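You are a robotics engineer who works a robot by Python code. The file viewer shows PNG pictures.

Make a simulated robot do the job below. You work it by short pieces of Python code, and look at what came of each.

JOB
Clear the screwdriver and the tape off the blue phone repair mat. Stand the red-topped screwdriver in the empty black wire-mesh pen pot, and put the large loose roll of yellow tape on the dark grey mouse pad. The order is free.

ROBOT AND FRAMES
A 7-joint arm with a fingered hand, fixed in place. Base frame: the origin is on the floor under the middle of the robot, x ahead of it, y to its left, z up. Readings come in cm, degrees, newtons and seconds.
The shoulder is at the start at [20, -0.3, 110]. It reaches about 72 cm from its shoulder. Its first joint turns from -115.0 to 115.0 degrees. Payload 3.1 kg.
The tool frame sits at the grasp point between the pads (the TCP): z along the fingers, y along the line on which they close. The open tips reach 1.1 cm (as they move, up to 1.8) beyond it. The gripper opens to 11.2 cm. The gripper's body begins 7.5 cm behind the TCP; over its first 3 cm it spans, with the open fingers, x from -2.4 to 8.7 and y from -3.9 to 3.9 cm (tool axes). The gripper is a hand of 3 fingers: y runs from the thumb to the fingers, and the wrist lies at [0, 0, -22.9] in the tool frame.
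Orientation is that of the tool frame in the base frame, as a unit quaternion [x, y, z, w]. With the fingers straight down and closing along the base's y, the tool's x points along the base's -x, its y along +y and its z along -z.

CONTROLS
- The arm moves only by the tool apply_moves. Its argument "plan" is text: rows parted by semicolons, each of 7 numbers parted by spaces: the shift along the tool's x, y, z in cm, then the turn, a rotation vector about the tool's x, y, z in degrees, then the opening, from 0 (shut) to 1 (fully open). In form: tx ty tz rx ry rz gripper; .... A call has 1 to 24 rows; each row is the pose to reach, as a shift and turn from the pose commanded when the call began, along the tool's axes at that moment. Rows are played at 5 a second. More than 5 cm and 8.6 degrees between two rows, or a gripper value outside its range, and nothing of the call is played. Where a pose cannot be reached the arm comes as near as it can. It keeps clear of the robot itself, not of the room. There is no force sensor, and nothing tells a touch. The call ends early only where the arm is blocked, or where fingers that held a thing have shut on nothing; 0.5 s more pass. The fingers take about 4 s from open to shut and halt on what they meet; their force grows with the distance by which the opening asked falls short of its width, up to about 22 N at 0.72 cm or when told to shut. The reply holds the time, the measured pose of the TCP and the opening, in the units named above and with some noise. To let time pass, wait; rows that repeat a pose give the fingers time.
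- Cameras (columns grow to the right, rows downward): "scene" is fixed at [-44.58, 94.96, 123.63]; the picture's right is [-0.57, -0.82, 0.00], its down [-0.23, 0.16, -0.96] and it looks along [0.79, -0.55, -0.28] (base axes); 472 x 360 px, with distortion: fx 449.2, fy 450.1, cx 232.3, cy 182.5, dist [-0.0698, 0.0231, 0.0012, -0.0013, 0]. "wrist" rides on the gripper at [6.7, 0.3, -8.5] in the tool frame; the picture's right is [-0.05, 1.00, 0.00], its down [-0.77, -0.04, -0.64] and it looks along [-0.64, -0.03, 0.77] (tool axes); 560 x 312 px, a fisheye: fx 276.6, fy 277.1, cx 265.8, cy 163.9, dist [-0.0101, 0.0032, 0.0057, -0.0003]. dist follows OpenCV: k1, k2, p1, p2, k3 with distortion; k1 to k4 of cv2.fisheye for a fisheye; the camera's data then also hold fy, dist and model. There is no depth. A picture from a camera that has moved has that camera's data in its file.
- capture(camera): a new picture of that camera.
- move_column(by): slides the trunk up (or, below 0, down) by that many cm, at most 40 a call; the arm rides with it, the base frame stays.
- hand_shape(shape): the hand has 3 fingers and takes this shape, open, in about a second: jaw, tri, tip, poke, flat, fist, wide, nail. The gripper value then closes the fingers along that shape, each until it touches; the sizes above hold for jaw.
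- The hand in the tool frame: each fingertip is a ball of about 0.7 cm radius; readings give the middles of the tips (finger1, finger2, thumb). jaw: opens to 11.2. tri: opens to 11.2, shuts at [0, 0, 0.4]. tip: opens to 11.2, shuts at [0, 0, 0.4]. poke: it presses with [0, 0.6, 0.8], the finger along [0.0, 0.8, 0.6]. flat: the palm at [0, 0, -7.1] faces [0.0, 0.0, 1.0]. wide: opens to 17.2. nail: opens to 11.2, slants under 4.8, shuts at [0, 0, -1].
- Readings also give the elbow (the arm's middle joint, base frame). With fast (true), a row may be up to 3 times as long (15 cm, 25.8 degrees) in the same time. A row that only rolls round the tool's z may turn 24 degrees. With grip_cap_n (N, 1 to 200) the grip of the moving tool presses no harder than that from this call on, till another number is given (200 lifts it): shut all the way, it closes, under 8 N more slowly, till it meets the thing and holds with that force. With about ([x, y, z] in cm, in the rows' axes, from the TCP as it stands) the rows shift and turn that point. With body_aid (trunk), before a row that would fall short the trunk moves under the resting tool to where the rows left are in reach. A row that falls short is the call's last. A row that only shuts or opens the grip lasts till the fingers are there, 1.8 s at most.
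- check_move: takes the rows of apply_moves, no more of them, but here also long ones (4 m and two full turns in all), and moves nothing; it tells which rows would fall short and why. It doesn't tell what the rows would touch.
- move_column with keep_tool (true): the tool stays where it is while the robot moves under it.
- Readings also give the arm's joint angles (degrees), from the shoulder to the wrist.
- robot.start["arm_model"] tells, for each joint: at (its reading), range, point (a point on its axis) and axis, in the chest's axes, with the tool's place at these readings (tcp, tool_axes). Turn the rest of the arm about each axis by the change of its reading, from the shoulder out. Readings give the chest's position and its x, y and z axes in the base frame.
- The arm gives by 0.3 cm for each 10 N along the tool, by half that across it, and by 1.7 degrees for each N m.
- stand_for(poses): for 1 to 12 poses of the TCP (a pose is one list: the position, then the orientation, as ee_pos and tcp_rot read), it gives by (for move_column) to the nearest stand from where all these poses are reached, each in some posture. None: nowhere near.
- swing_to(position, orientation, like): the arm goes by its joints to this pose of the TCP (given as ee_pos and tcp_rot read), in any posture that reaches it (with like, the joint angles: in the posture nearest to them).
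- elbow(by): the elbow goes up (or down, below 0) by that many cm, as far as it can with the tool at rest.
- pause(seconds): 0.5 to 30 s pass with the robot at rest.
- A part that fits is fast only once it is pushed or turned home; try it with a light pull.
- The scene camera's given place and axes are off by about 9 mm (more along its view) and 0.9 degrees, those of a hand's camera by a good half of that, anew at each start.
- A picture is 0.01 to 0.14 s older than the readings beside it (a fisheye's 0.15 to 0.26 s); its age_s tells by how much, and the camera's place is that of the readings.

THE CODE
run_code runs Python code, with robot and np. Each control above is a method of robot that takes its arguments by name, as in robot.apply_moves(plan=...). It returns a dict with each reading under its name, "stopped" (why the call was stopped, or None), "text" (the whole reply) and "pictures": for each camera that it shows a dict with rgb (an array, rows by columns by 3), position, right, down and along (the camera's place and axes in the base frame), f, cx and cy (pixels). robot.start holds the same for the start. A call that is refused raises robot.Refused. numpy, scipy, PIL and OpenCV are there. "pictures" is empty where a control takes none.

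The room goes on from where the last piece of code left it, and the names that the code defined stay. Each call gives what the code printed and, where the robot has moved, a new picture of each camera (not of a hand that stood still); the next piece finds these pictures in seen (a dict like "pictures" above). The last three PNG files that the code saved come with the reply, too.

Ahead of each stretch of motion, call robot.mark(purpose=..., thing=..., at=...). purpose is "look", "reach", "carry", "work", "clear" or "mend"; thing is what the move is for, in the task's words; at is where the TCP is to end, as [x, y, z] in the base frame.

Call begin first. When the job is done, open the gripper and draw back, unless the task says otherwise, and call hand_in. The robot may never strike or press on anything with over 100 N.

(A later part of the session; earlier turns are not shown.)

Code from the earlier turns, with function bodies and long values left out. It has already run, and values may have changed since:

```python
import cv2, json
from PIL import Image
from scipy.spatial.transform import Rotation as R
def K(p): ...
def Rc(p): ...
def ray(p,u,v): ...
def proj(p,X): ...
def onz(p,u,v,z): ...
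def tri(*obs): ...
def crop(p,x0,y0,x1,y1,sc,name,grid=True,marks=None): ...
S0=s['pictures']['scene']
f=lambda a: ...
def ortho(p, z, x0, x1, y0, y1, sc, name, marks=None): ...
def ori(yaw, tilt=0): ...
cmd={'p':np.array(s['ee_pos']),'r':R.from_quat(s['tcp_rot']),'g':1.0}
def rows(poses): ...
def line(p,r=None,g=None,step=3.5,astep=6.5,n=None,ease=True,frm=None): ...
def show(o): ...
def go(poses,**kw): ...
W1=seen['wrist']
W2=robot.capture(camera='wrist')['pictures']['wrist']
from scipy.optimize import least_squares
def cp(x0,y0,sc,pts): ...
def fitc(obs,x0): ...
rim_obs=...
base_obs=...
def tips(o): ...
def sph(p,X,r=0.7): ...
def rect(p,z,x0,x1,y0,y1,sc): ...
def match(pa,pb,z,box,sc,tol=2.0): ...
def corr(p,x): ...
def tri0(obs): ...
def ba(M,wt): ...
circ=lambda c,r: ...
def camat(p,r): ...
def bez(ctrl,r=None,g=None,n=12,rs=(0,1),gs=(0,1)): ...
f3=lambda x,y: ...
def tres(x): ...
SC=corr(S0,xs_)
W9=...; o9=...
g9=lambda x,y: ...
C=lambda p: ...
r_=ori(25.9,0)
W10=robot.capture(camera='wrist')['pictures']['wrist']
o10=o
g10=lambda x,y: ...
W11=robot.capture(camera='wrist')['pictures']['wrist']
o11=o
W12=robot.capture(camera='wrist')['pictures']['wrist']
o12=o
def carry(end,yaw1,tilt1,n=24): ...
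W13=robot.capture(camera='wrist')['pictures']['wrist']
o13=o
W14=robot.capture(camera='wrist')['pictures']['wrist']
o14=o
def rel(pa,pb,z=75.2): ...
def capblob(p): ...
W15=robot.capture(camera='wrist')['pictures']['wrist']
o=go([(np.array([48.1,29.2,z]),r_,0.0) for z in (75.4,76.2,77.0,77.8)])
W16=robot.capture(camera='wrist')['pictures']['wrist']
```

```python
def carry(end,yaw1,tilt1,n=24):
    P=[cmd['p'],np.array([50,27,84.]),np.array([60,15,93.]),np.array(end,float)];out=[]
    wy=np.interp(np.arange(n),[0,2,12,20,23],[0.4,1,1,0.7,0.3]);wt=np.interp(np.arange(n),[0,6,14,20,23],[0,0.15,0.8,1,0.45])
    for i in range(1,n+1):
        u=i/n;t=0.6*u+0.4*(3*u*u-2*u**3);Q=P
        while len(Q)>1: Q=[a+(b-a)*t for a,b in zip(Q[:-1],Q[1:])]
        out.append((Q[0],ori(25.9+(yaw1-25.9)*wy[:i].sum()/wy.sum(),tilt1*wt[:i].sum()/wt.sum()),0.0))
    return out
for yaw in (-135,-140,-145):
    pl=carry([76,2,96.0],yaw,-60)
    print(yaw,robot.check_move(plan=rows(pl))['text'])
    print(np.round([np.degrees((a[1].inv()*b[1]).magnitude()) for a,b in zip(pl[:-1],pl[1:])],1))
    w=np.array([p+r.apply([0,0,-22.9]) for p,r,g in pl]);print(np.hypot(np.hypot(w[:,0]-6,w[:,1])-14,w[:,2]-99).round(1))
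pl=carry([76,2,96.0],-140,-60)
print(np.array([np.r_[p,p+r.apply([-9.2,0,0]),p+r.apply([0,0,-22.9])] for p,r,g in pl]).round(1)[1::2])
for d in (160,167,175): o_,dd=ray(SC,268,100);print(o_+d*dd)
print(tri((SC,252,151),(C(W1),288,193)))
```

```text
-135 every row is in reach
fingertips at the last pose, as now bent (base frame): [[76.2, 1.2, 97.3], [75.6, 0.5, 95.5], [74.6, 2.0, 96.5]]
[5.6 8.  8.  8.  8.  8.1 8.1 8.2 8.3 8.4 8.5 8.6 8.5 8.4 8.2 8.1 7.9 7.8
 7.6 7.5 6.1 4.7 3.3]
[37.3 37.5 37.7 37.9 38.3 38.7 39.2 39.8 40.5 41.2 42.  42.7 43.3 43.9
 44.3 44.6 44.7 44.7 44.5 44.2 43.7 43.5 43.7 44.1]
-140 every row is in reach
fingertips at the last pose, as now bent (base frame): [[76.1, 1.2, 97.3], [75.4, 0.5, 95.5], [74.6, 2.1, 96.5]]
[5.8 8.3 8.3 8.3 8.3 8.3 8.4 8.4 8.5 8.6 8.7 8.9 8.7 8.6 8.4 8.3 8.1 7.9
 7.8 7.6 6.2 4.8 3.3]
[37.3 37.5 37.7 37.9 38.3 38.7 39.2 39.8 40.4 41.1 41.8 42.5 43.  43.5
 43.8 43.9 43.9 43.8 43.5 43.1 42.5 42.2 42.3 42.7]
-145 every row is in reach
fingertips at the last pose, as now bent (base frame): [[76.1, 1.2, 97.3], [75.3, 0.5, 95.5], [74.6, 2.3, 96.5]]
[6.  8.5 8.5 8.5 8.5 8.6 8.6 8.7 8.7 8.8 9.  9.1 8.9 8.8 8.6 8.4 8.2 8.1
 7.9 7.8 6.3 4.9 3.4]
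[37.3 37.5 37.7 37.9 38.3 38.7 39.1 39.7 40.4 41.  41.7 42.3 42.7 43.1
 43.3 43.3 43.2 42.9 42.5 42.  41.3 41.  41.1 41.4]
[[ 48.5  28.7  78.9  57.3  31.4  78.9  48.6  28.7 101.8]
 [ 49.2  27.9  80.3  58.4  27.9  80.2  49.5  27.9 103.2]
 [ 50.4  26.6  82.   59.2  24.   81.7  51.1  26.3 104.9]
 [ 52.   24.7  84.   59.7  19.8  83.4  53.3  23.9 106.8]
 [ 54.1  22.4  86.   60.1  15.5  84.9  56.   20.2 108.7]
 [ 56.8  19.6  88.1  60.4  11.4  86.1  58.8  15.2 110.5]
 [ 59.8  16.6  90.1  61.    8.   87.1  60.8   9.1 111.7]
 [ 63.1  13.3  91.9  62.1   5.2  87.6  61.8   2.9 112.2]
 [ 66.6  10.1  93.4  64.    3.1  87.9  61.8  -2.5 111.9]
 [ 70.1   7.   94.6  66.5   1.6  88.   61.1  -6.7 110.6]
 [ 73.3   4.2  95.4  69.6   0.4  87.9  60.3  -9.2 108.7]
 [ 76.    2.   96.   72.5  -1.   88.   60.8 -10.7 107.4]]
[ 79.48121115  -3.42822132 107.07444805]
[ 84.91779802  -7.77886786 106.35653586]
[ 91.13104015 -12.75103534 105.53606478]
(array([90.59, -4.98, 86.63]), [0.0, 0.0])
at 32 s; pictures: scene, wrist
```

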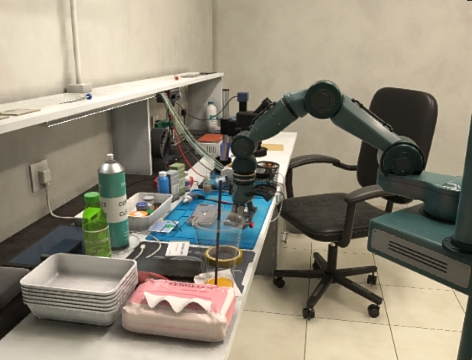

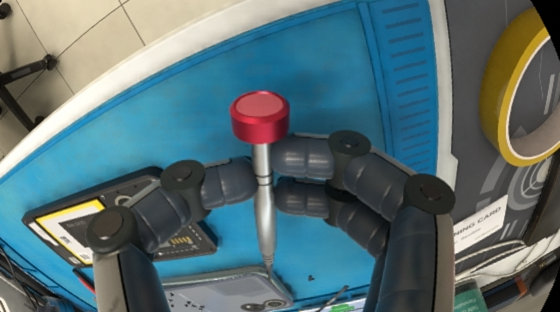

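```python
def carry(end,yaw1,tilt1,n=24):
    P=[cmd['p'],np.array([50,27,84.]),np.array([60,15,93.]),np.array(end,float)];out=[]
    wy=np.interp(np.arange(n),[0,2,7,14,20,23],[0.45,1,1,0.88,0.74,0.35]);wt=np.interp(np.arange(n),[0,6,14,20,23],[0,0.15,0.8,1,0.45])
    for i in range(1,n+1):
        u=i/n;t=0.6*u+0.4*(3*u*u-2*u**3);Q=P
        while len(Q)>1: Q=[a+(b-a)*t for a,b in zip(Q[:-1],Q[1:])]
        out.append((Q[0],ori(25.9+(yaw1-25.9)*wy[:i].sum()/wy.sum(),tilt1*wt[:i].sum()/wt.sum()),0.0))
    return out
pl=carry([76.7,1.8,95.8],-140,-60)
mx=max(np.degrees((a[1].inv()*b[1]).magnitude()) for a,b in zip(pl[:-1],pl[1:]));c=robot.check_move(plan=rows(pl))['text'];print(mx,c)
if c.startswith('every row') and mx<8.59:
    robot.mark(purpose='carry',thing='red-topped screwdriver',at=[76.7,1.8,95.8])
    o=go(pl)
    W17=robot.capture(camera='wrist')['pictures']['wrist'];o17=o
    S17=robot.capture(camera='scene')['pictures']['scene']
    crop(W17,180,80,360,312,5,'b.png');print(capblob(W17))
    crop(S17,220,90,330,210,8,'a.png')
```

```text
8.405325891111442 every row is in reach
fingertips at the last pose, as now bent (base frame): [[76.8, 1.0, 97.1], [76.1, 0.3, 95.3], [75.3, 1.9, 96.3]]
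{'stopped': None, 'clock': 36.9, 'ee_pos': [76.6, 2.09, 95.44], 'tcp_rot': [0.814, 0.297, 0.47, -0.171], 'gripper_width': 0.36, 'fingertips': [[1.0, 0.69, -1.05], [-0.94, 0.73, -1.0], [0.06, -1.05, -1.07]], 'joint angles': [3.2, 10.4, 49.4, 61.0, 67.5, 49.1, -2.0], 'elbow': [39.49, -5.39, 111.72], 'chest position': [0.24, 0.06, 99.06]}
err [-0.1   0.29 -0.36] [-0.04 -0.02  0.06]
(np.float64(268.0474670072371), np.float64(87.9127288207748), np.int64(4698))
at 37 s; pictures: scene, wrist, b.png, a.png
```

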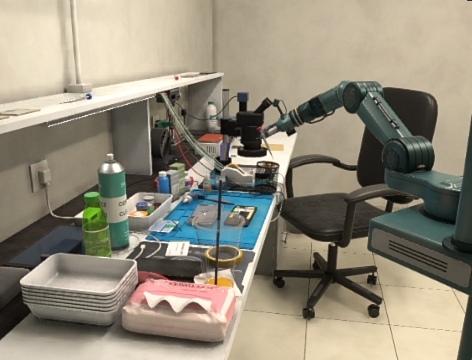

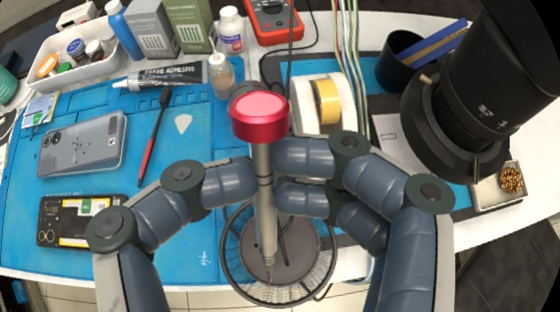

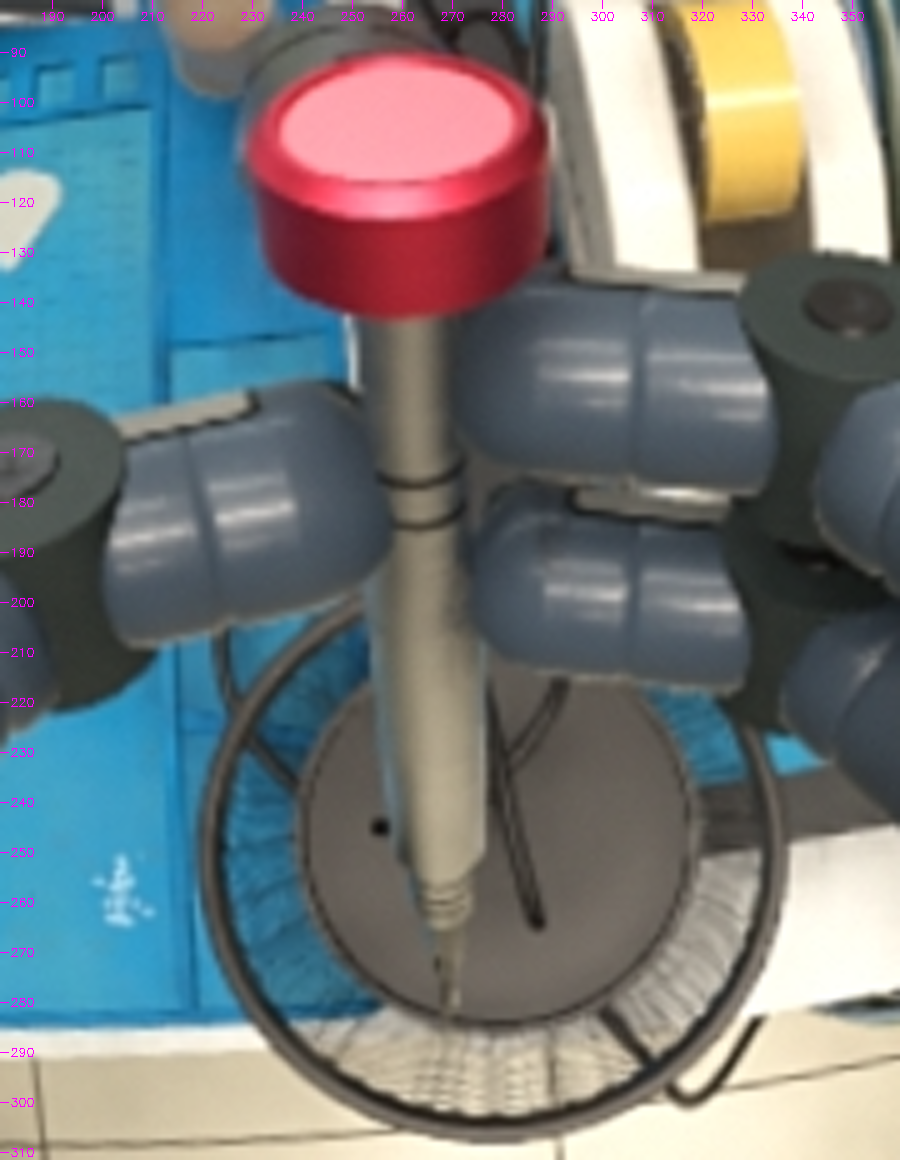

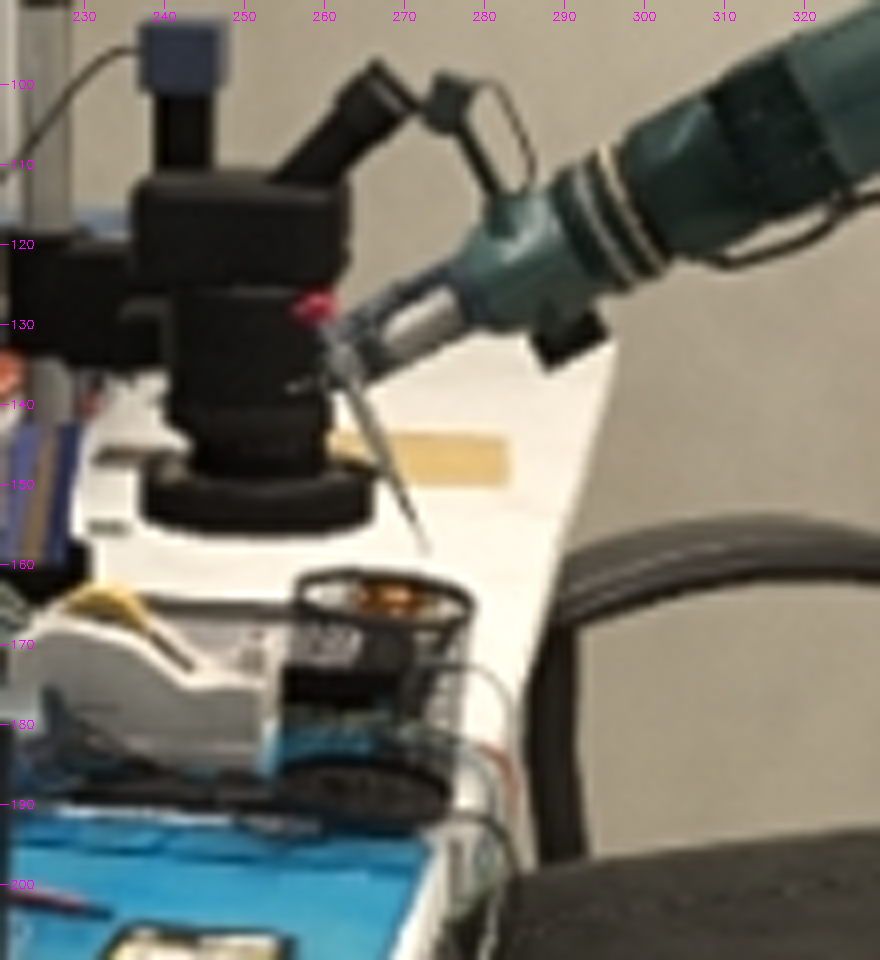

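```python
g17=lambda pts:cp(180,80,5,pts)
rim17=(W17,g17([(210,865),(774,860),(500,1130),(290,648),(292,1050),(700,1060),(745,730),(355,605)]))
base17=(W17,g17([(296,835),(700,830),(500,1030),(350,700),(640,690),(355,972),(640,975)]))
def fit3(obs,x0):
    def res(x):
        n=np.array([x[4],x[5],1]);n/=np.linalg.norm(n);r=[]
        for p,pts in obs:
            for u,v in pts:
                o_,d=ray(C(p),u,v);X=o_+d*((x[:3]-o_)@n)/(d@n);r.append(np.linalg.norm(X-x[:3])-x[3])
        return r
    r=least_squares(res,x0);print(r.x.round(3),np.std(r.fun).round(3));return r.x
rim=fit3(rim_obs+[rim17],[74.7,0,85.4,4.1,0,0]);base=fit3(base_obs+[base17],[75,0.5,77,4.1,0,0])
rimB=fit3(rim_obs,[74.7,0,85.4,4.1,0,0])
# screwdriver in the tool frame
Rt=R.from_quat(o17['tcp_rot']);P17=np.array(o17['ee_pos'])
o_,d=ray(C(W17),*g17([(452,1015)])[0]);ot=Rt.inv().apply(o_-P17);dt=Rt.inv().apply(d);tipT=ot+dt*(-9.2-ot[0])/dt[0]
o_,d=ray(C(W17),*g17([(397,122)])[0]);dt=Rt.inv().apply(d);endT=ot+dt*(2.75-ot[0])/dt[0]
print(tipT,endT,P17+Rt.apply(tipT))
print(proj(SC,[P17+Rt.apply(tipT),P17+Rt.apply(endT),rim[:3],base[:3]]))
```

```text
[ 7.4600e+01  7.5000e-02  8.5397e+01  3.9190e+00 -7.8000e-02 -3.6000e-02] 0.167
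[75.284  0.461 76.771  4.024 -0.112 -0.077] 0.188
[ 7.4636e+01 -4.8000e-02  8.5345e+01  3.9060e+00 -7.5000e-02 -2.5000e-02] 0.182
[-9.2        -0.30286242 -0.16346535] [ 2.75       -0.18049004 -1.02986002] [72.77892289 -0.73600231 87.55510766]
[[272.8373269  158.98198487]
 [258.65920764 127.32705147]
 [267.59944166 164.29497395]
 [265.03483072 187.6069424 ]]
at 37 s; pictures: none, as the robot has not moved
```

```python
def onx(p,u,v,x):
    o_,d=ray(C(W17),u,v);dt=Rt.inv().apply(d);return ot+dt*(x-ot[0])/dt[0]
for nm,uv,x in (('f dist',(349,141),2.0),('f mid',(432,191),2.15),('t dist',(182,172),1.0),('t mid',(106,225),1.15),('open f dist',(383,143),2.0),('open f mid',(461,200),2.15),('open t dist',(152,172),1.0),('open t mid',(86,233),1.15)):
    print(nm,onx(W17,*uv,x).round(2))
for z in (85.2,85.6):
    r=least_squares(lambda x:[np.hypot(*(onz(C(W17),u,v,z)[:2]-x[:2]))-x[2] for u,v in rim17[1]],[74,0,4]);print(z,r.x.round(2),r.fun.round(2))
def ring(x):
    n=np.array([x[4],x[5],1]);n/=np.linalg.norm(n);a=np.cross(n,[0,1,0]);a/=np.linalg.norm(a);b=np.cross(n,a)
    t=np.linspace(0,2*np.pi,72);return x[:3]+x[3]*(np.outer(np.cos(t),a)+np.outer(np.sin(t),b))
crop(W17,200,170,360,312,5,'a.png',marks=proj(C(W17),np.vstack([ring(rim),ring(base)])))
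crop(W2,170,110,300,260,6,'b.png',marks=proj(C(W2),np.vstack([ring(rim),ring(base)])))
crop(S17,245,150,290,200,14,'c.png',marks=proj(SC,np.vstack([ring(rim),ring(base)])))
```

```text
f dist [ 2.    2.15 -1.79]
f mid [ 2.15  3.59 -3.91]
t dist [ 1.   -2.56 -1.64]
t mid [ 1.15 -4.19 -3.83]
open f dist [ 2.    3.09 -1.91]
open f mid [ 2.15  4.25 -4.26]
open t dist [ 1.   -3.57 -1.6 ]
open t mid [ 1.15 -4.74 -4.14]
85.2 [74.76  0.21  3.99] [-0.05 -0.06 -0.04  0.07 -0.04  0.16 -0.07  0.02]
85.6 [74.74  0.2   3.91] [-0.04 -0.06 -0.04  0.07 -0.04  0.16 -0.07  0.02]
at 37 s; pictures: a.png, b.png, c.png
```

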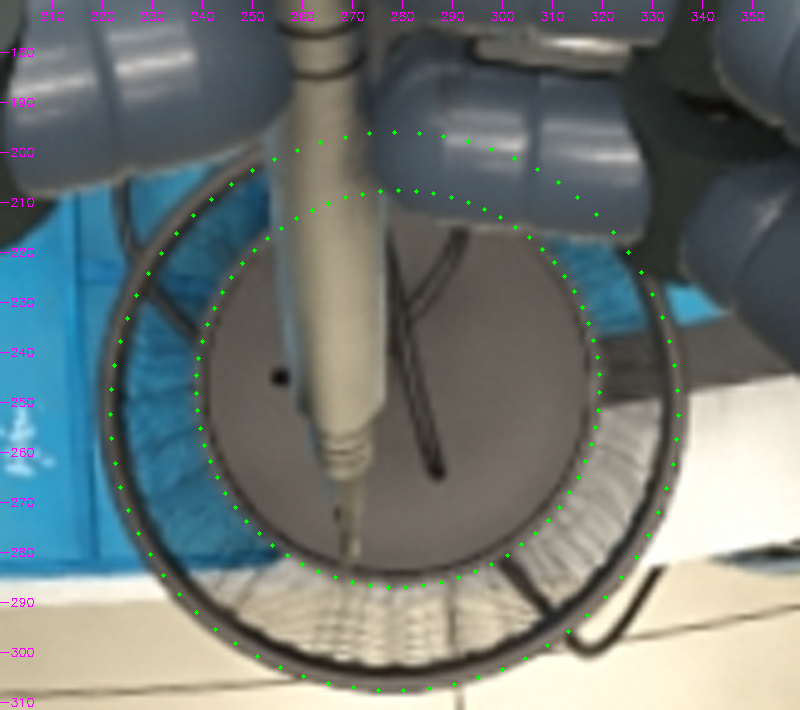

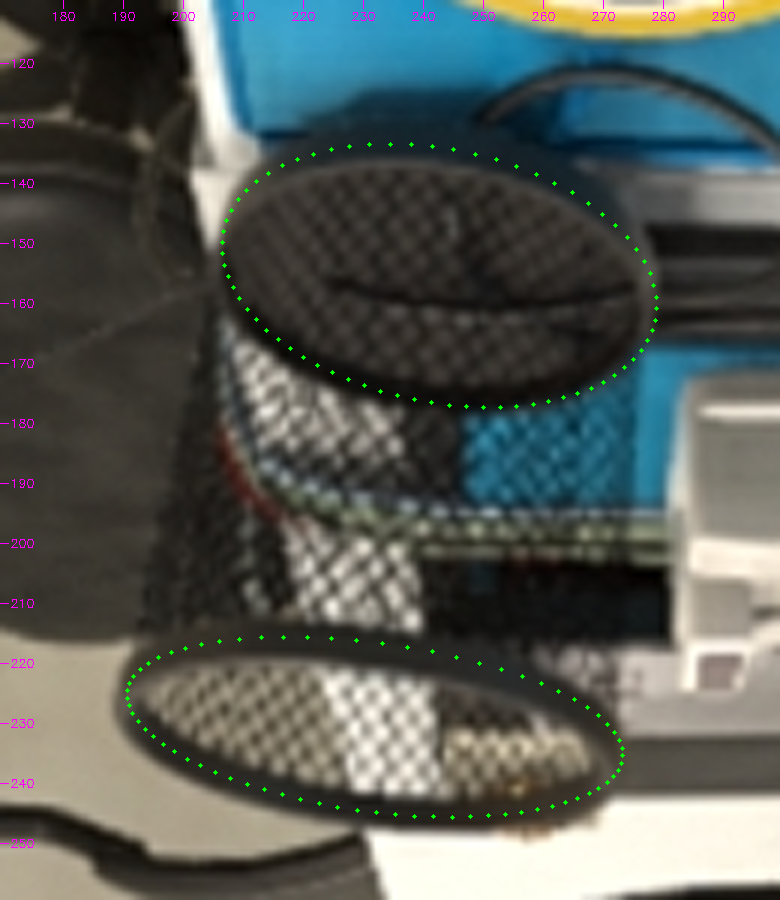

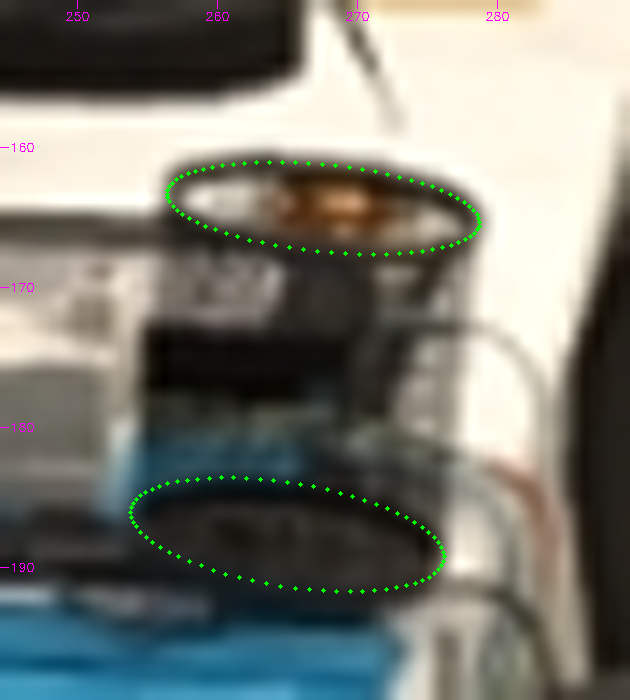

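```python
def handpts():
    P=[];Rr=[]
    for xs,sg,ch in (((1,-1),1,[(0.7,-1),(2.15,-1.7),(3.6,-3.9),(2.5,-7.5)]),((1,-1),1,[(1.85,-1),(3.2,-1.7),(4.3,-4.2),(2.5,-7.5)]),((0,),-1,[(1.05,-1),(2.56,-1.64),(4.2,-3.8),(2.5,-7.5)]),((0,),-1,[(2,-1),(3.6,-1.6),(4.75,-4.1),(2.5,-7.5)])):
        for x in xs:
            c=np.array([[x,sg*y,z] for y,z in ch])
            for a,b,rr in zip(c[:-1],c[1:],(0.72,0.82,0.95)):
                for t in np.linspace(0,1,7): P.append(a+(b-a)*t);Rr.append(rr)
            for j,rr,h in ((1,.72,.5),(2,.82,.55)): P.append(c[j]-[h,0,0]);Rr.append(rr)
    for y in np.linspace(-3.9,3.9,9): P.append([-2.4,y,-7.1]);Rr.append(0.1)
    return np.array(P),np.array(Rr)
HP,HR=handpts();rimc=rim.copy();rimc[:2]=[74.68,0.15];RG=ring(rimc)+[0,0,0.15]
def clear(p,r):
    X=p+r.apply(HP);return (np.linalg.norm(X[:,None]-RG[None],axis=2).min(1)-HR).min()-0.2
def walld(X):
    c=base[:3]+(rimc[:3]-base[:3])*(X[2]-base[2])/(rimc[2]-base[2]);return 3.75-np.linalg.norm(X-c)
ds=np.array([np.cos(np.radians(40)),np.sin(np.radians(40)),0]);dl=np.array([-ds[1],ds[0],0])
res=[]
for pch in (15,20,25,30,35):
    r=ori(-140,pch-90)
    for s0 in (1,1.5,2,2.5,3):
        for l in (0,0.5,1,1.5):
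            for h in np.arange(89,84,-0.1):
                p=np.r_[rimc[:2],h]+s0*ds+l*dl
                if clear(p,r)<0.5: break
            p[2]+=0.1;T=p+r.apply(tipT)
            if walld(T)>0.5: res.append((round(T[2],2),pch,s0,l,p.round(2).tolist(),round(walld(T),2),round(walld(p+r.apply(endT))-0.83,2)))
for a in sorted(res)[:14]: print(a)
```

```text
(np.float64(78.31), 20, 2.5, 1.5, [75.63, 2.91, 86.9], np.float64(1.4), np.float64(-0.32))
(np.float64(78.31), 20, 3, 1.5, [76.01, 3.23, 86.9], np.float64(1.65), np.float64(-0.76))
(np.float64(78.41), 20, 1, 1, [74.8, 1.56, 87.0], np.float64(0.58), np.float64(1.2))
(np.float64(78.41), 20, 1.5, 1.5, [74.86, 2.26, 87.0], np.float64(0.72), np.float64(0.49))
(np.float64(78.41), 20, 2, 1, [75.57, 2.2, 87.0], np.float64(1.43), np.float64(0.35))
(np.float64(78.41), 20, 2, 1.5, [75.25, 2.58, 87.0], np.float64(1.09), np.float64(0.1))
(np.float64(78.43), 25, 2, 1, [75.57, 2.2, 86.7], np.float64(0.81), np.float64(0.14))
(np.float64(78.43), 25, 2, 1.5, [75.25, 2.58, 86.7], np.float64(0.54), np.float64(-0.1))
(np.float64(78.43), 25, 2.5, 1, [75.95, 2.52, 86.7], np.float64(1.24), np.float64(-0.33))
(np.float64(78.43), 25, 2.5, 1.5, [75.63, 2.91, 86.7], np.float64(0.92), np.float64(-0.53))
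(np.float64(78.43), 25, 3, 1.5, [76.01, 3.23, 86.7], np.float64(1.27), np.float64(-0.98))
(np.float64(78.46), 15, 1.5, 1.5, [74.86, 2.26, 87.3], np.float64(1.27), np.float64(0.67))
(np.float64(78.46), 15, 2.5, 1.5, [75.63, 2.91, 87.3], np.float64(1.74), np.float64(-0.12))
(np.float64(78.46), 15, 3, 1.5, [76.01, 3.23, 87.3], np.float64(1.82), np.float64(-0.56))
at 37 s; pictures: none, as the robot has not moved
```

```python
cmd['p']=np.array([76.62,2.05,95.47])
tgt=np.array([75.47,1.86,87.15]);rr=ori(-140,-70)
pl=line(tgt,rr,n=8)
print([(round(walld(p+r.apply(tipT)),1),round(clear(p,r),1)) for p,r,g in pl])
c=robot.check_move(plan=rows(pl))['text'];print(c)
if c.startswith('every row'):
    robot.mark(purpose='carry',thing='red-topped screwdriver',at=tgt.tolist())
    o=go(pl)
    W18=robot.capture(camera='wrist')['pictures']['wrist'];o18=o
    S18=robot.capture(camera='scene')['pictures']['scene']
    crop(W18,140,60,420,312,4,'b.png',marks=proj(C(W18),ring(rimc)))
    crop(S18,235,125,320,205,11,'a.png')
    print(clear(np.array(o['ee_pos']),R.from_quat(o['tcp_rot'])))
```

```text
[(np.float64(1.8), np.float64(7.7)), (np.float64(1.7), np.float64(6.7)), (np.float64(1.6), np.float64(5.5)), (np.float64(1.6), np.float64(4.2)), (np.float64(1.5), np.float64(3.0)), (np.float64(1.4), np.float64(1.9)), (np.float64(1.3), np.float64(1.1)), (np.float64(1.3), np.float64(0.6))]
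every row is in reach
fingertips at the last pose, as now bent (base frame): [[75.5, 0.7, 88.7], [75.0, 0.2, 86.8], [74.1, 1.7, 87.8]]
{'stopped': None, 'clock': 38.7, 'ee_pos': [75.58, 1.57, 87.24], 'tcp_rot': [0.77, 0.28, 0.539, -0.196], 'gripper_width': 0.36, 'fingertips': [[1.0, 0.69, -1.05], [-0.94, 0.73, -1.0], [0.06, -1.05, -1.07]], 'joint angles': [-0.7, 18.5, 58.8, 74.1, 96.7, 53.3, -39.5], 'elbow': [40.85, -6.55, 108.33], 'chest position': [0.24, 0.06, 99.06]}
err [ 0.11 -0.29  0.09] [-0.01  0.01 -0.03]
0.5266617948588084
at 39 s; pictures: scene, wrist, b.png, a.png
```

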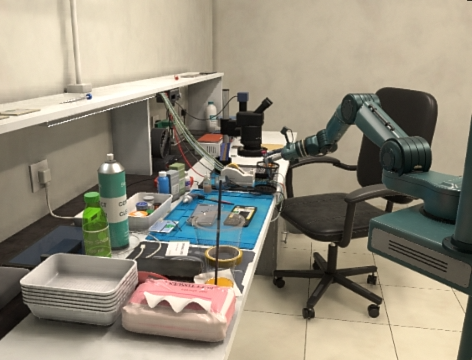

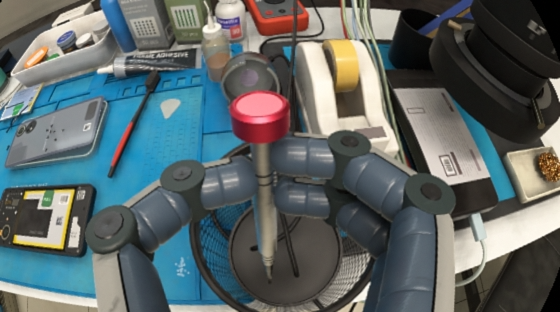

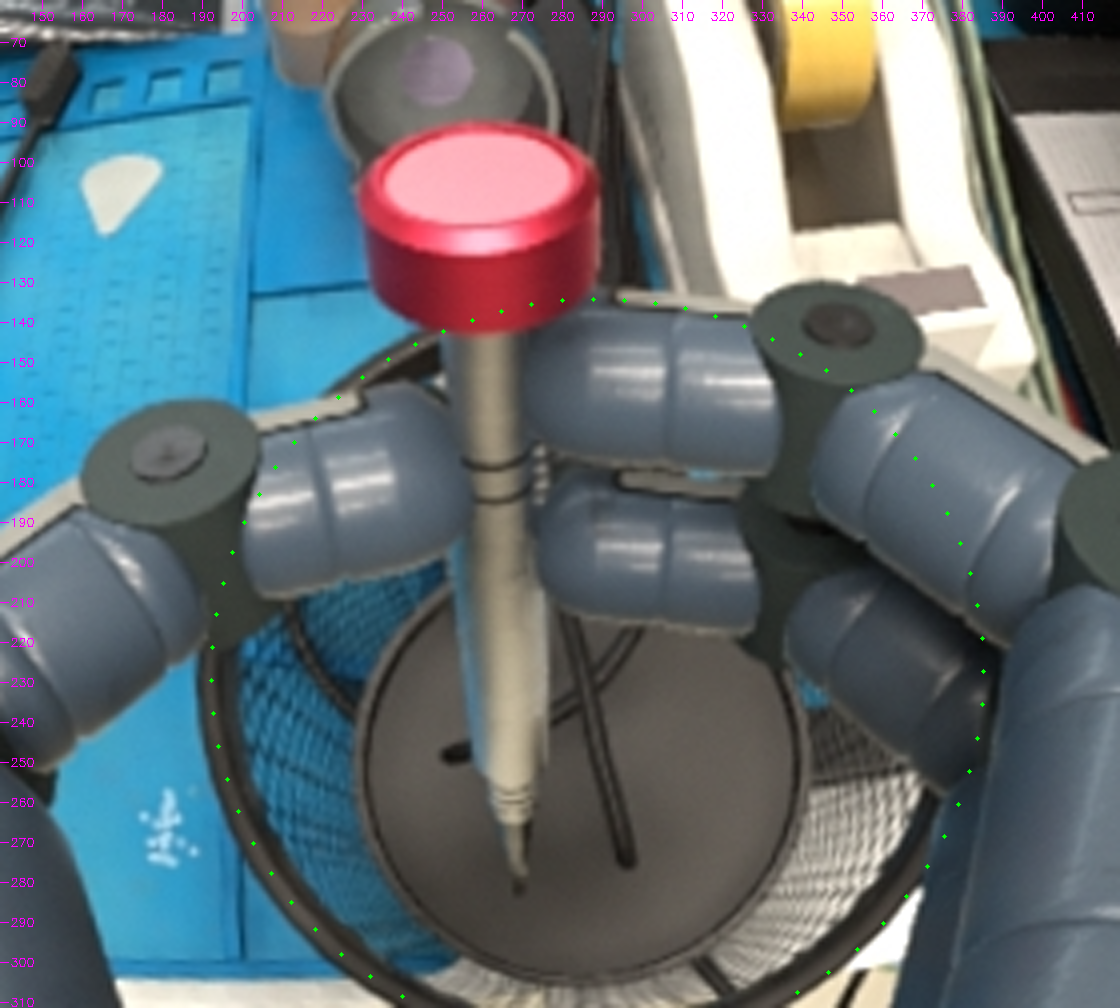

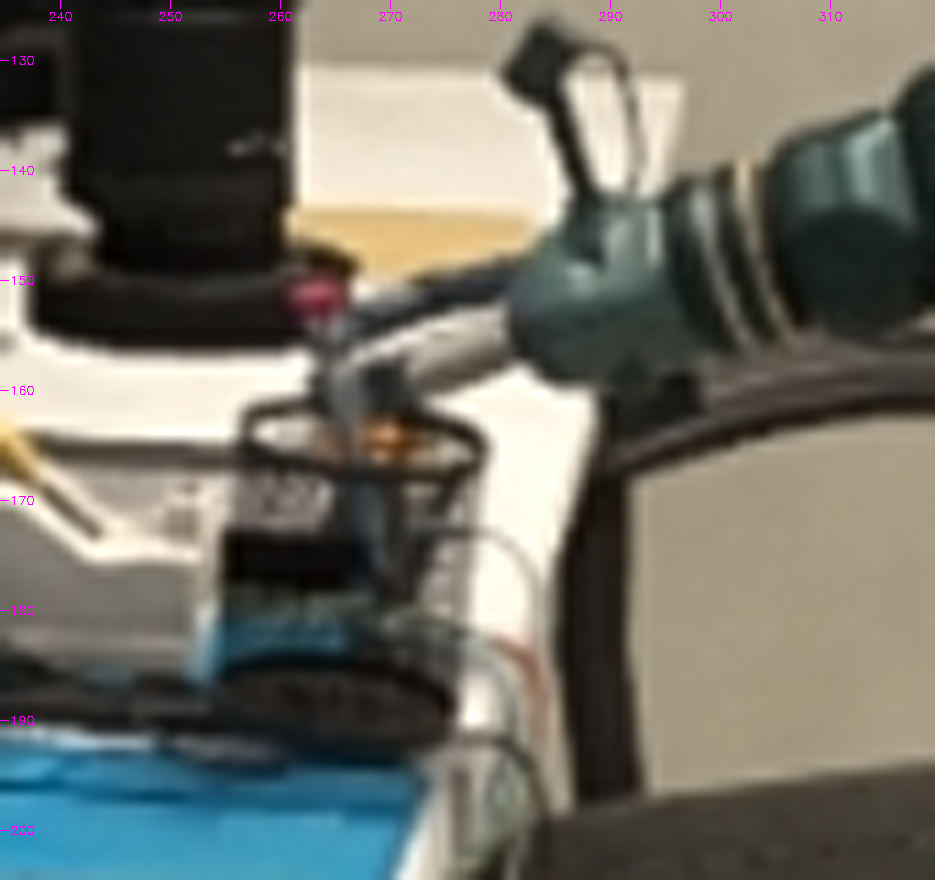

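```python
robot.mark(purpose='clear',thing='red-topped screwdriver',at=tgt.tolist())
o=go([(tgt,rr,0.23)])
W19=robot.capture(camera='wrist')['pictures']['wrist'];o19=o
crop(W19,140,60,420,312,4,'b.png')
crop(robot.capture(camera='scene')['pictures']['scene'],235,125,320,205,9,'a.png')
```

```text
{'stopped': None, 'clock': 40.1, 'ee_pos': [75.58, 1.56, 87.29], 'tcp_rot': [0.77, 0.281, 0.539, -0.196], 'gripper_width': 2.47, 'fingertips': [[1.05, 2.02, -0.95], [-0.99, 1.91, -0.82], [-0.06, -2.07, -1.14]], 'joint angles': [-0.7, 18.5, 58.8, 74.1, 96.6, 53.2, -39.4], 'elbow': [40.85, -6.55, 108.33], 'chest position': [0.22, 0.06, 99.06]}
err [ 0.11 -0.3   0.14] [-0.07 -0.01  0.05]
at 40 s; pictures: scene, wrist, b.png, a.png
```

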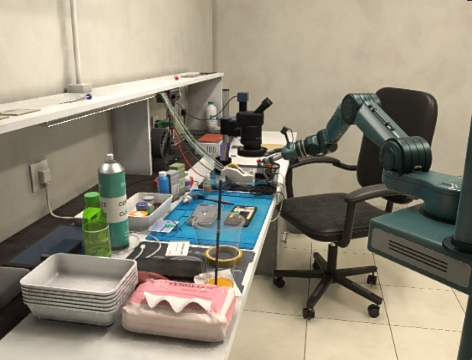

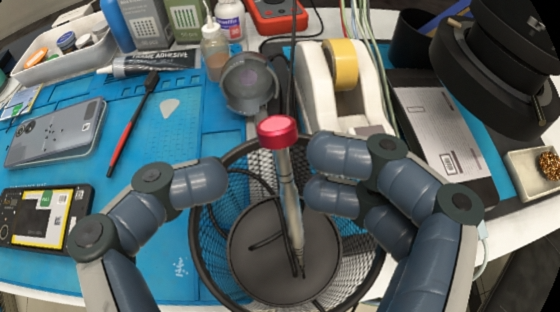

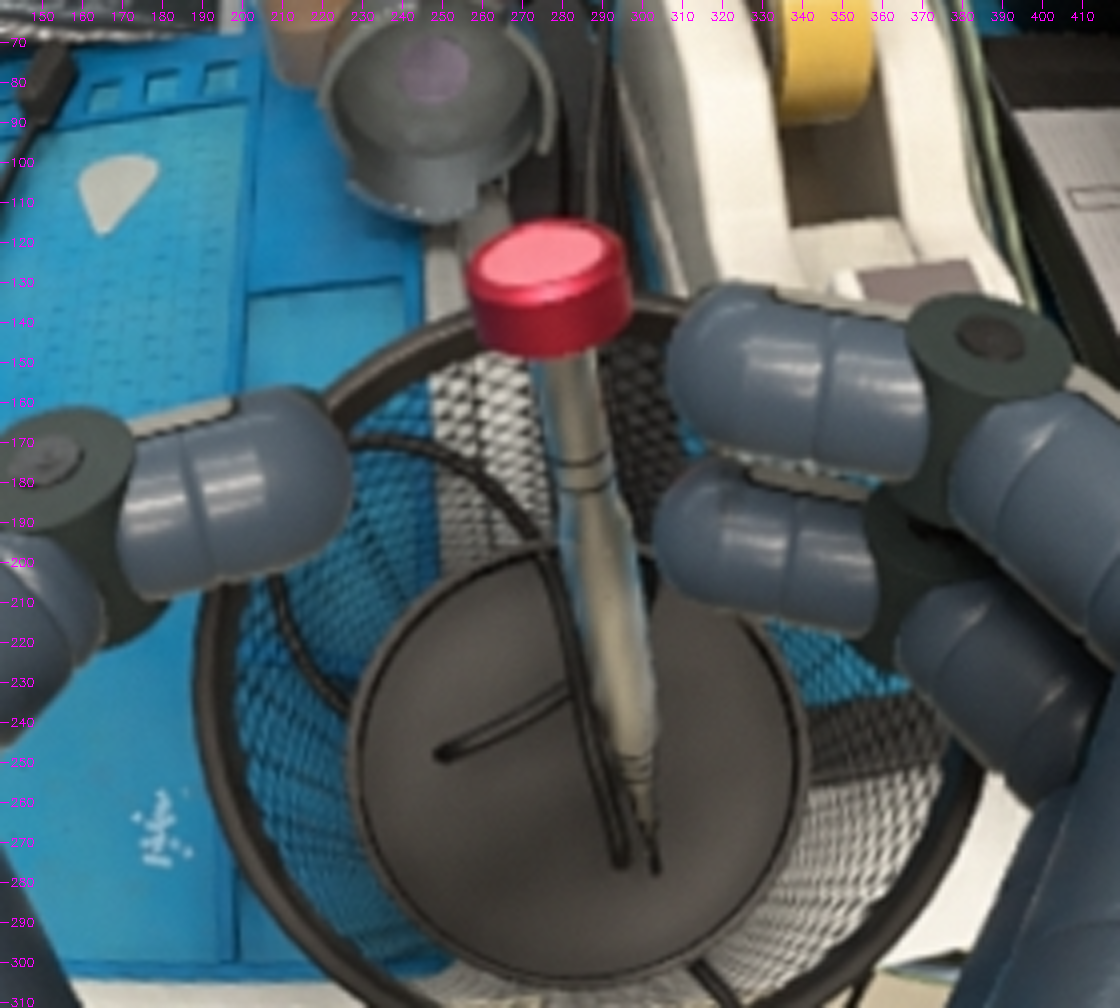

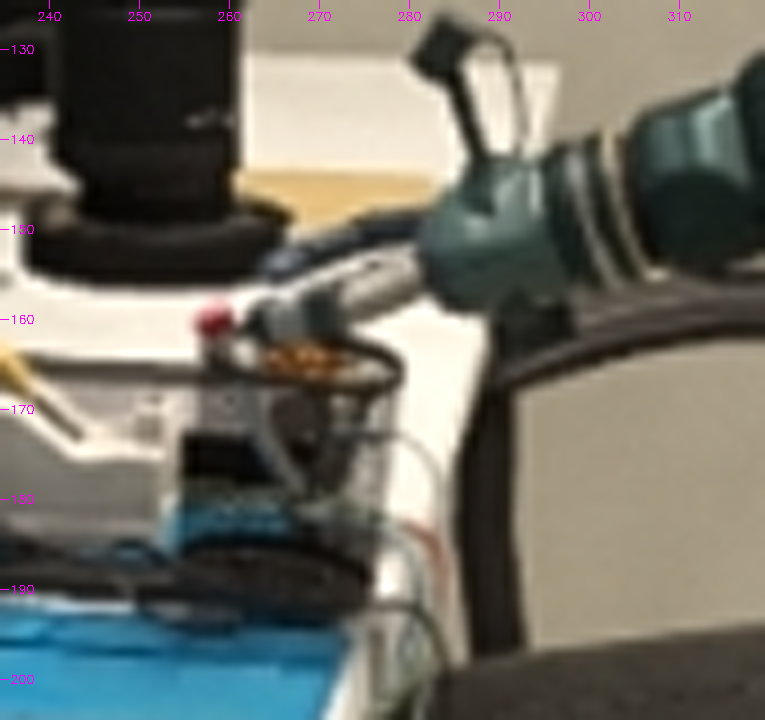

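```python
pl=bez([[74.5,1.1,92],[65,-1,99]],ori(-145,-62),g=1.0,n=10,gs=(0.25,0.9))
c=robot.check_move(plan=rows(pl))['text'];print(c)
if c.startswith('every row'):
    robot.mark(purpose='clear',thing='red-topped screwdriver',at=[65,-1,99])
    o=go(pl)
    W20=robot.capture(camera='wrist')['pictures']['wrist']
    S20=robot.capture(camera='scene')['pictures']['scene']
    crop(W20,0,0,560,312,3,'b.png',grid=False)
    Image.fromarray(np.hstack([cv2.resize(p['rgb'][140:320,120:300],None,fx=4.5,fy=4.5,interpolation=cv2.INTER_CUBIC) for p in (S0,S20)])).save('a.png')
```

```text
every row is in reach
fingertips at the last pose, as now bent (base frame): [[65.8, -3.1, 100.6], [65.1, -3.5, 98.8], [63.0, -0.1, 99.7]]
{'stopped': None, 'clock': 42.6, 'ee_pos': [65.14, -1.14, 99.3], 'tcp_rot': [0.818, 0.256, 0.49, -0.156], 'gripper_width': 11.06, 'fingertips': [[1.02, 6.33, 0.38], [-1.0, 6.3, 0.36], [-0.11, -6.37, 0.26]], 'joint angles': [-1.3, 26.3, 18.6, 106.1, 80.1, 50.9, -23.3], 'elbow': [29.73, -4.37, 120.2], 'chest position': [0.2, 0.06, 98.97]}
err [ 0.14 -0.14  0.3 ] [ 0.16  0.21 -0.09]
at 43 s; pictures: scene, wrist, b.png, a.png
```

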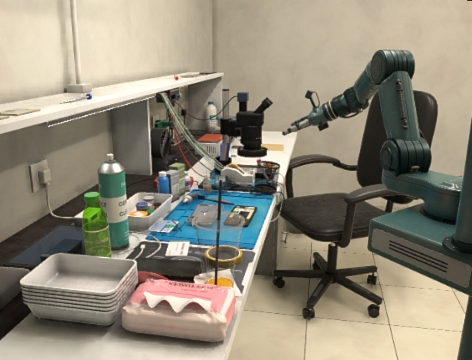

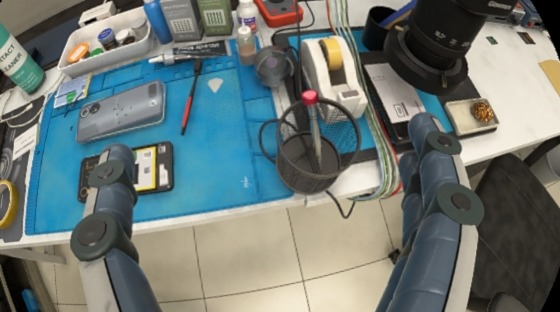

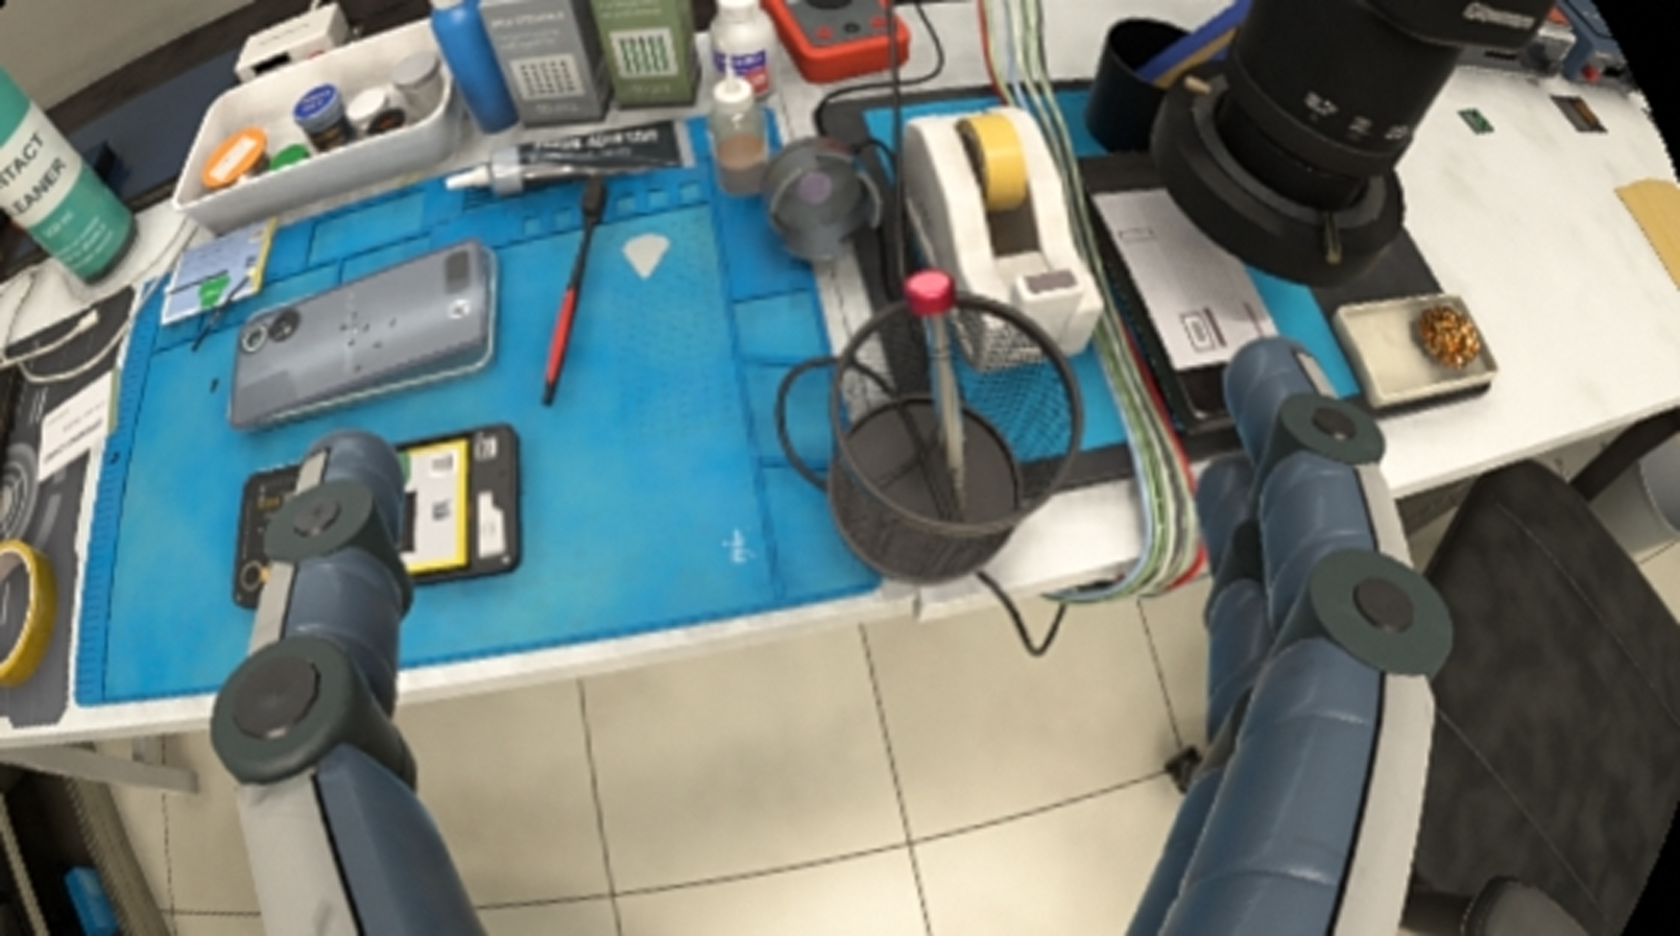

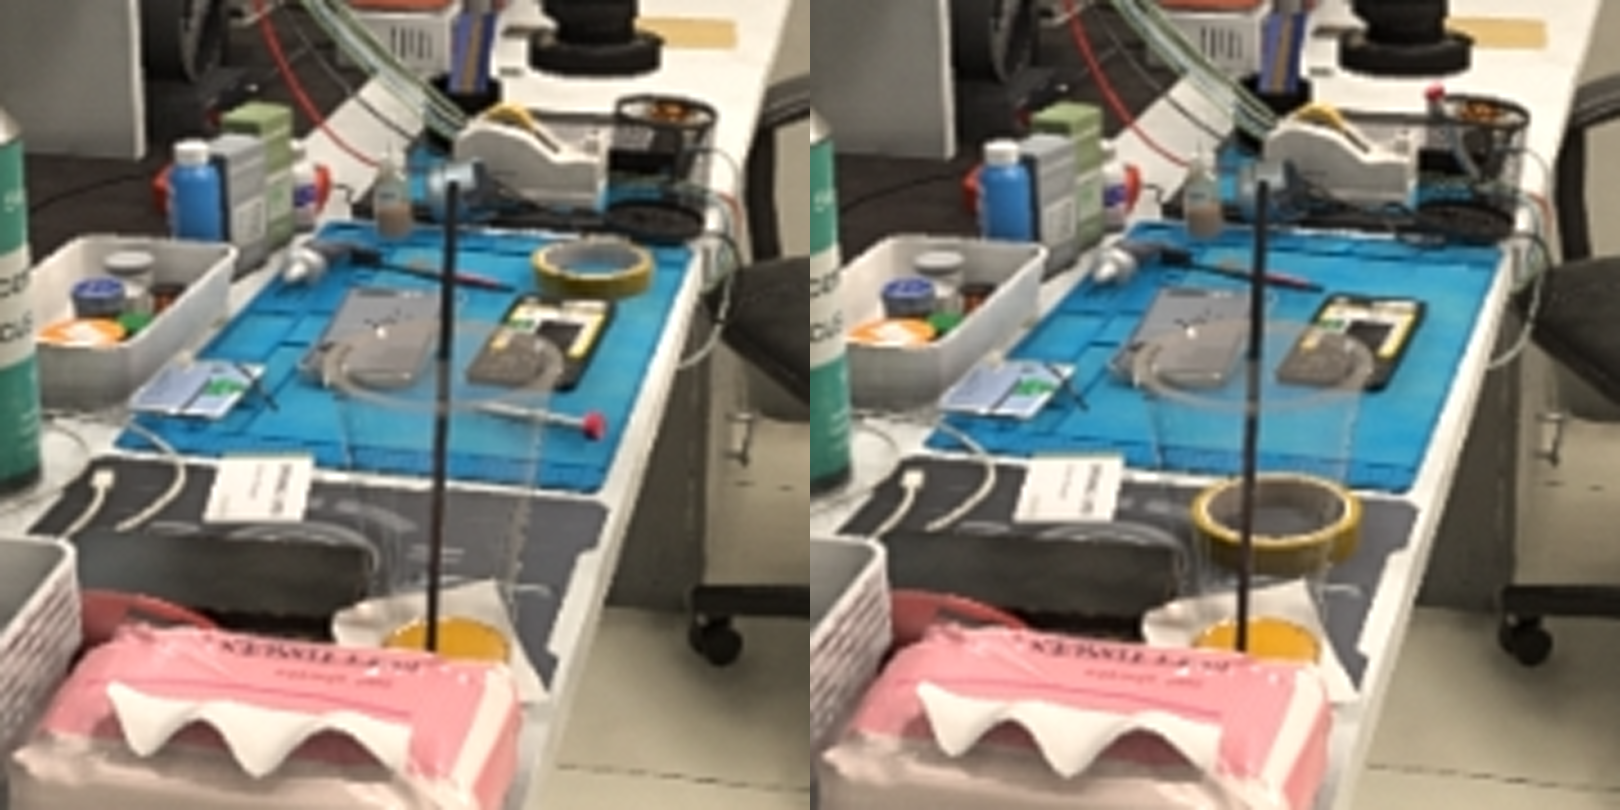

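Request:
hand_in()

```text
Handed in.
```

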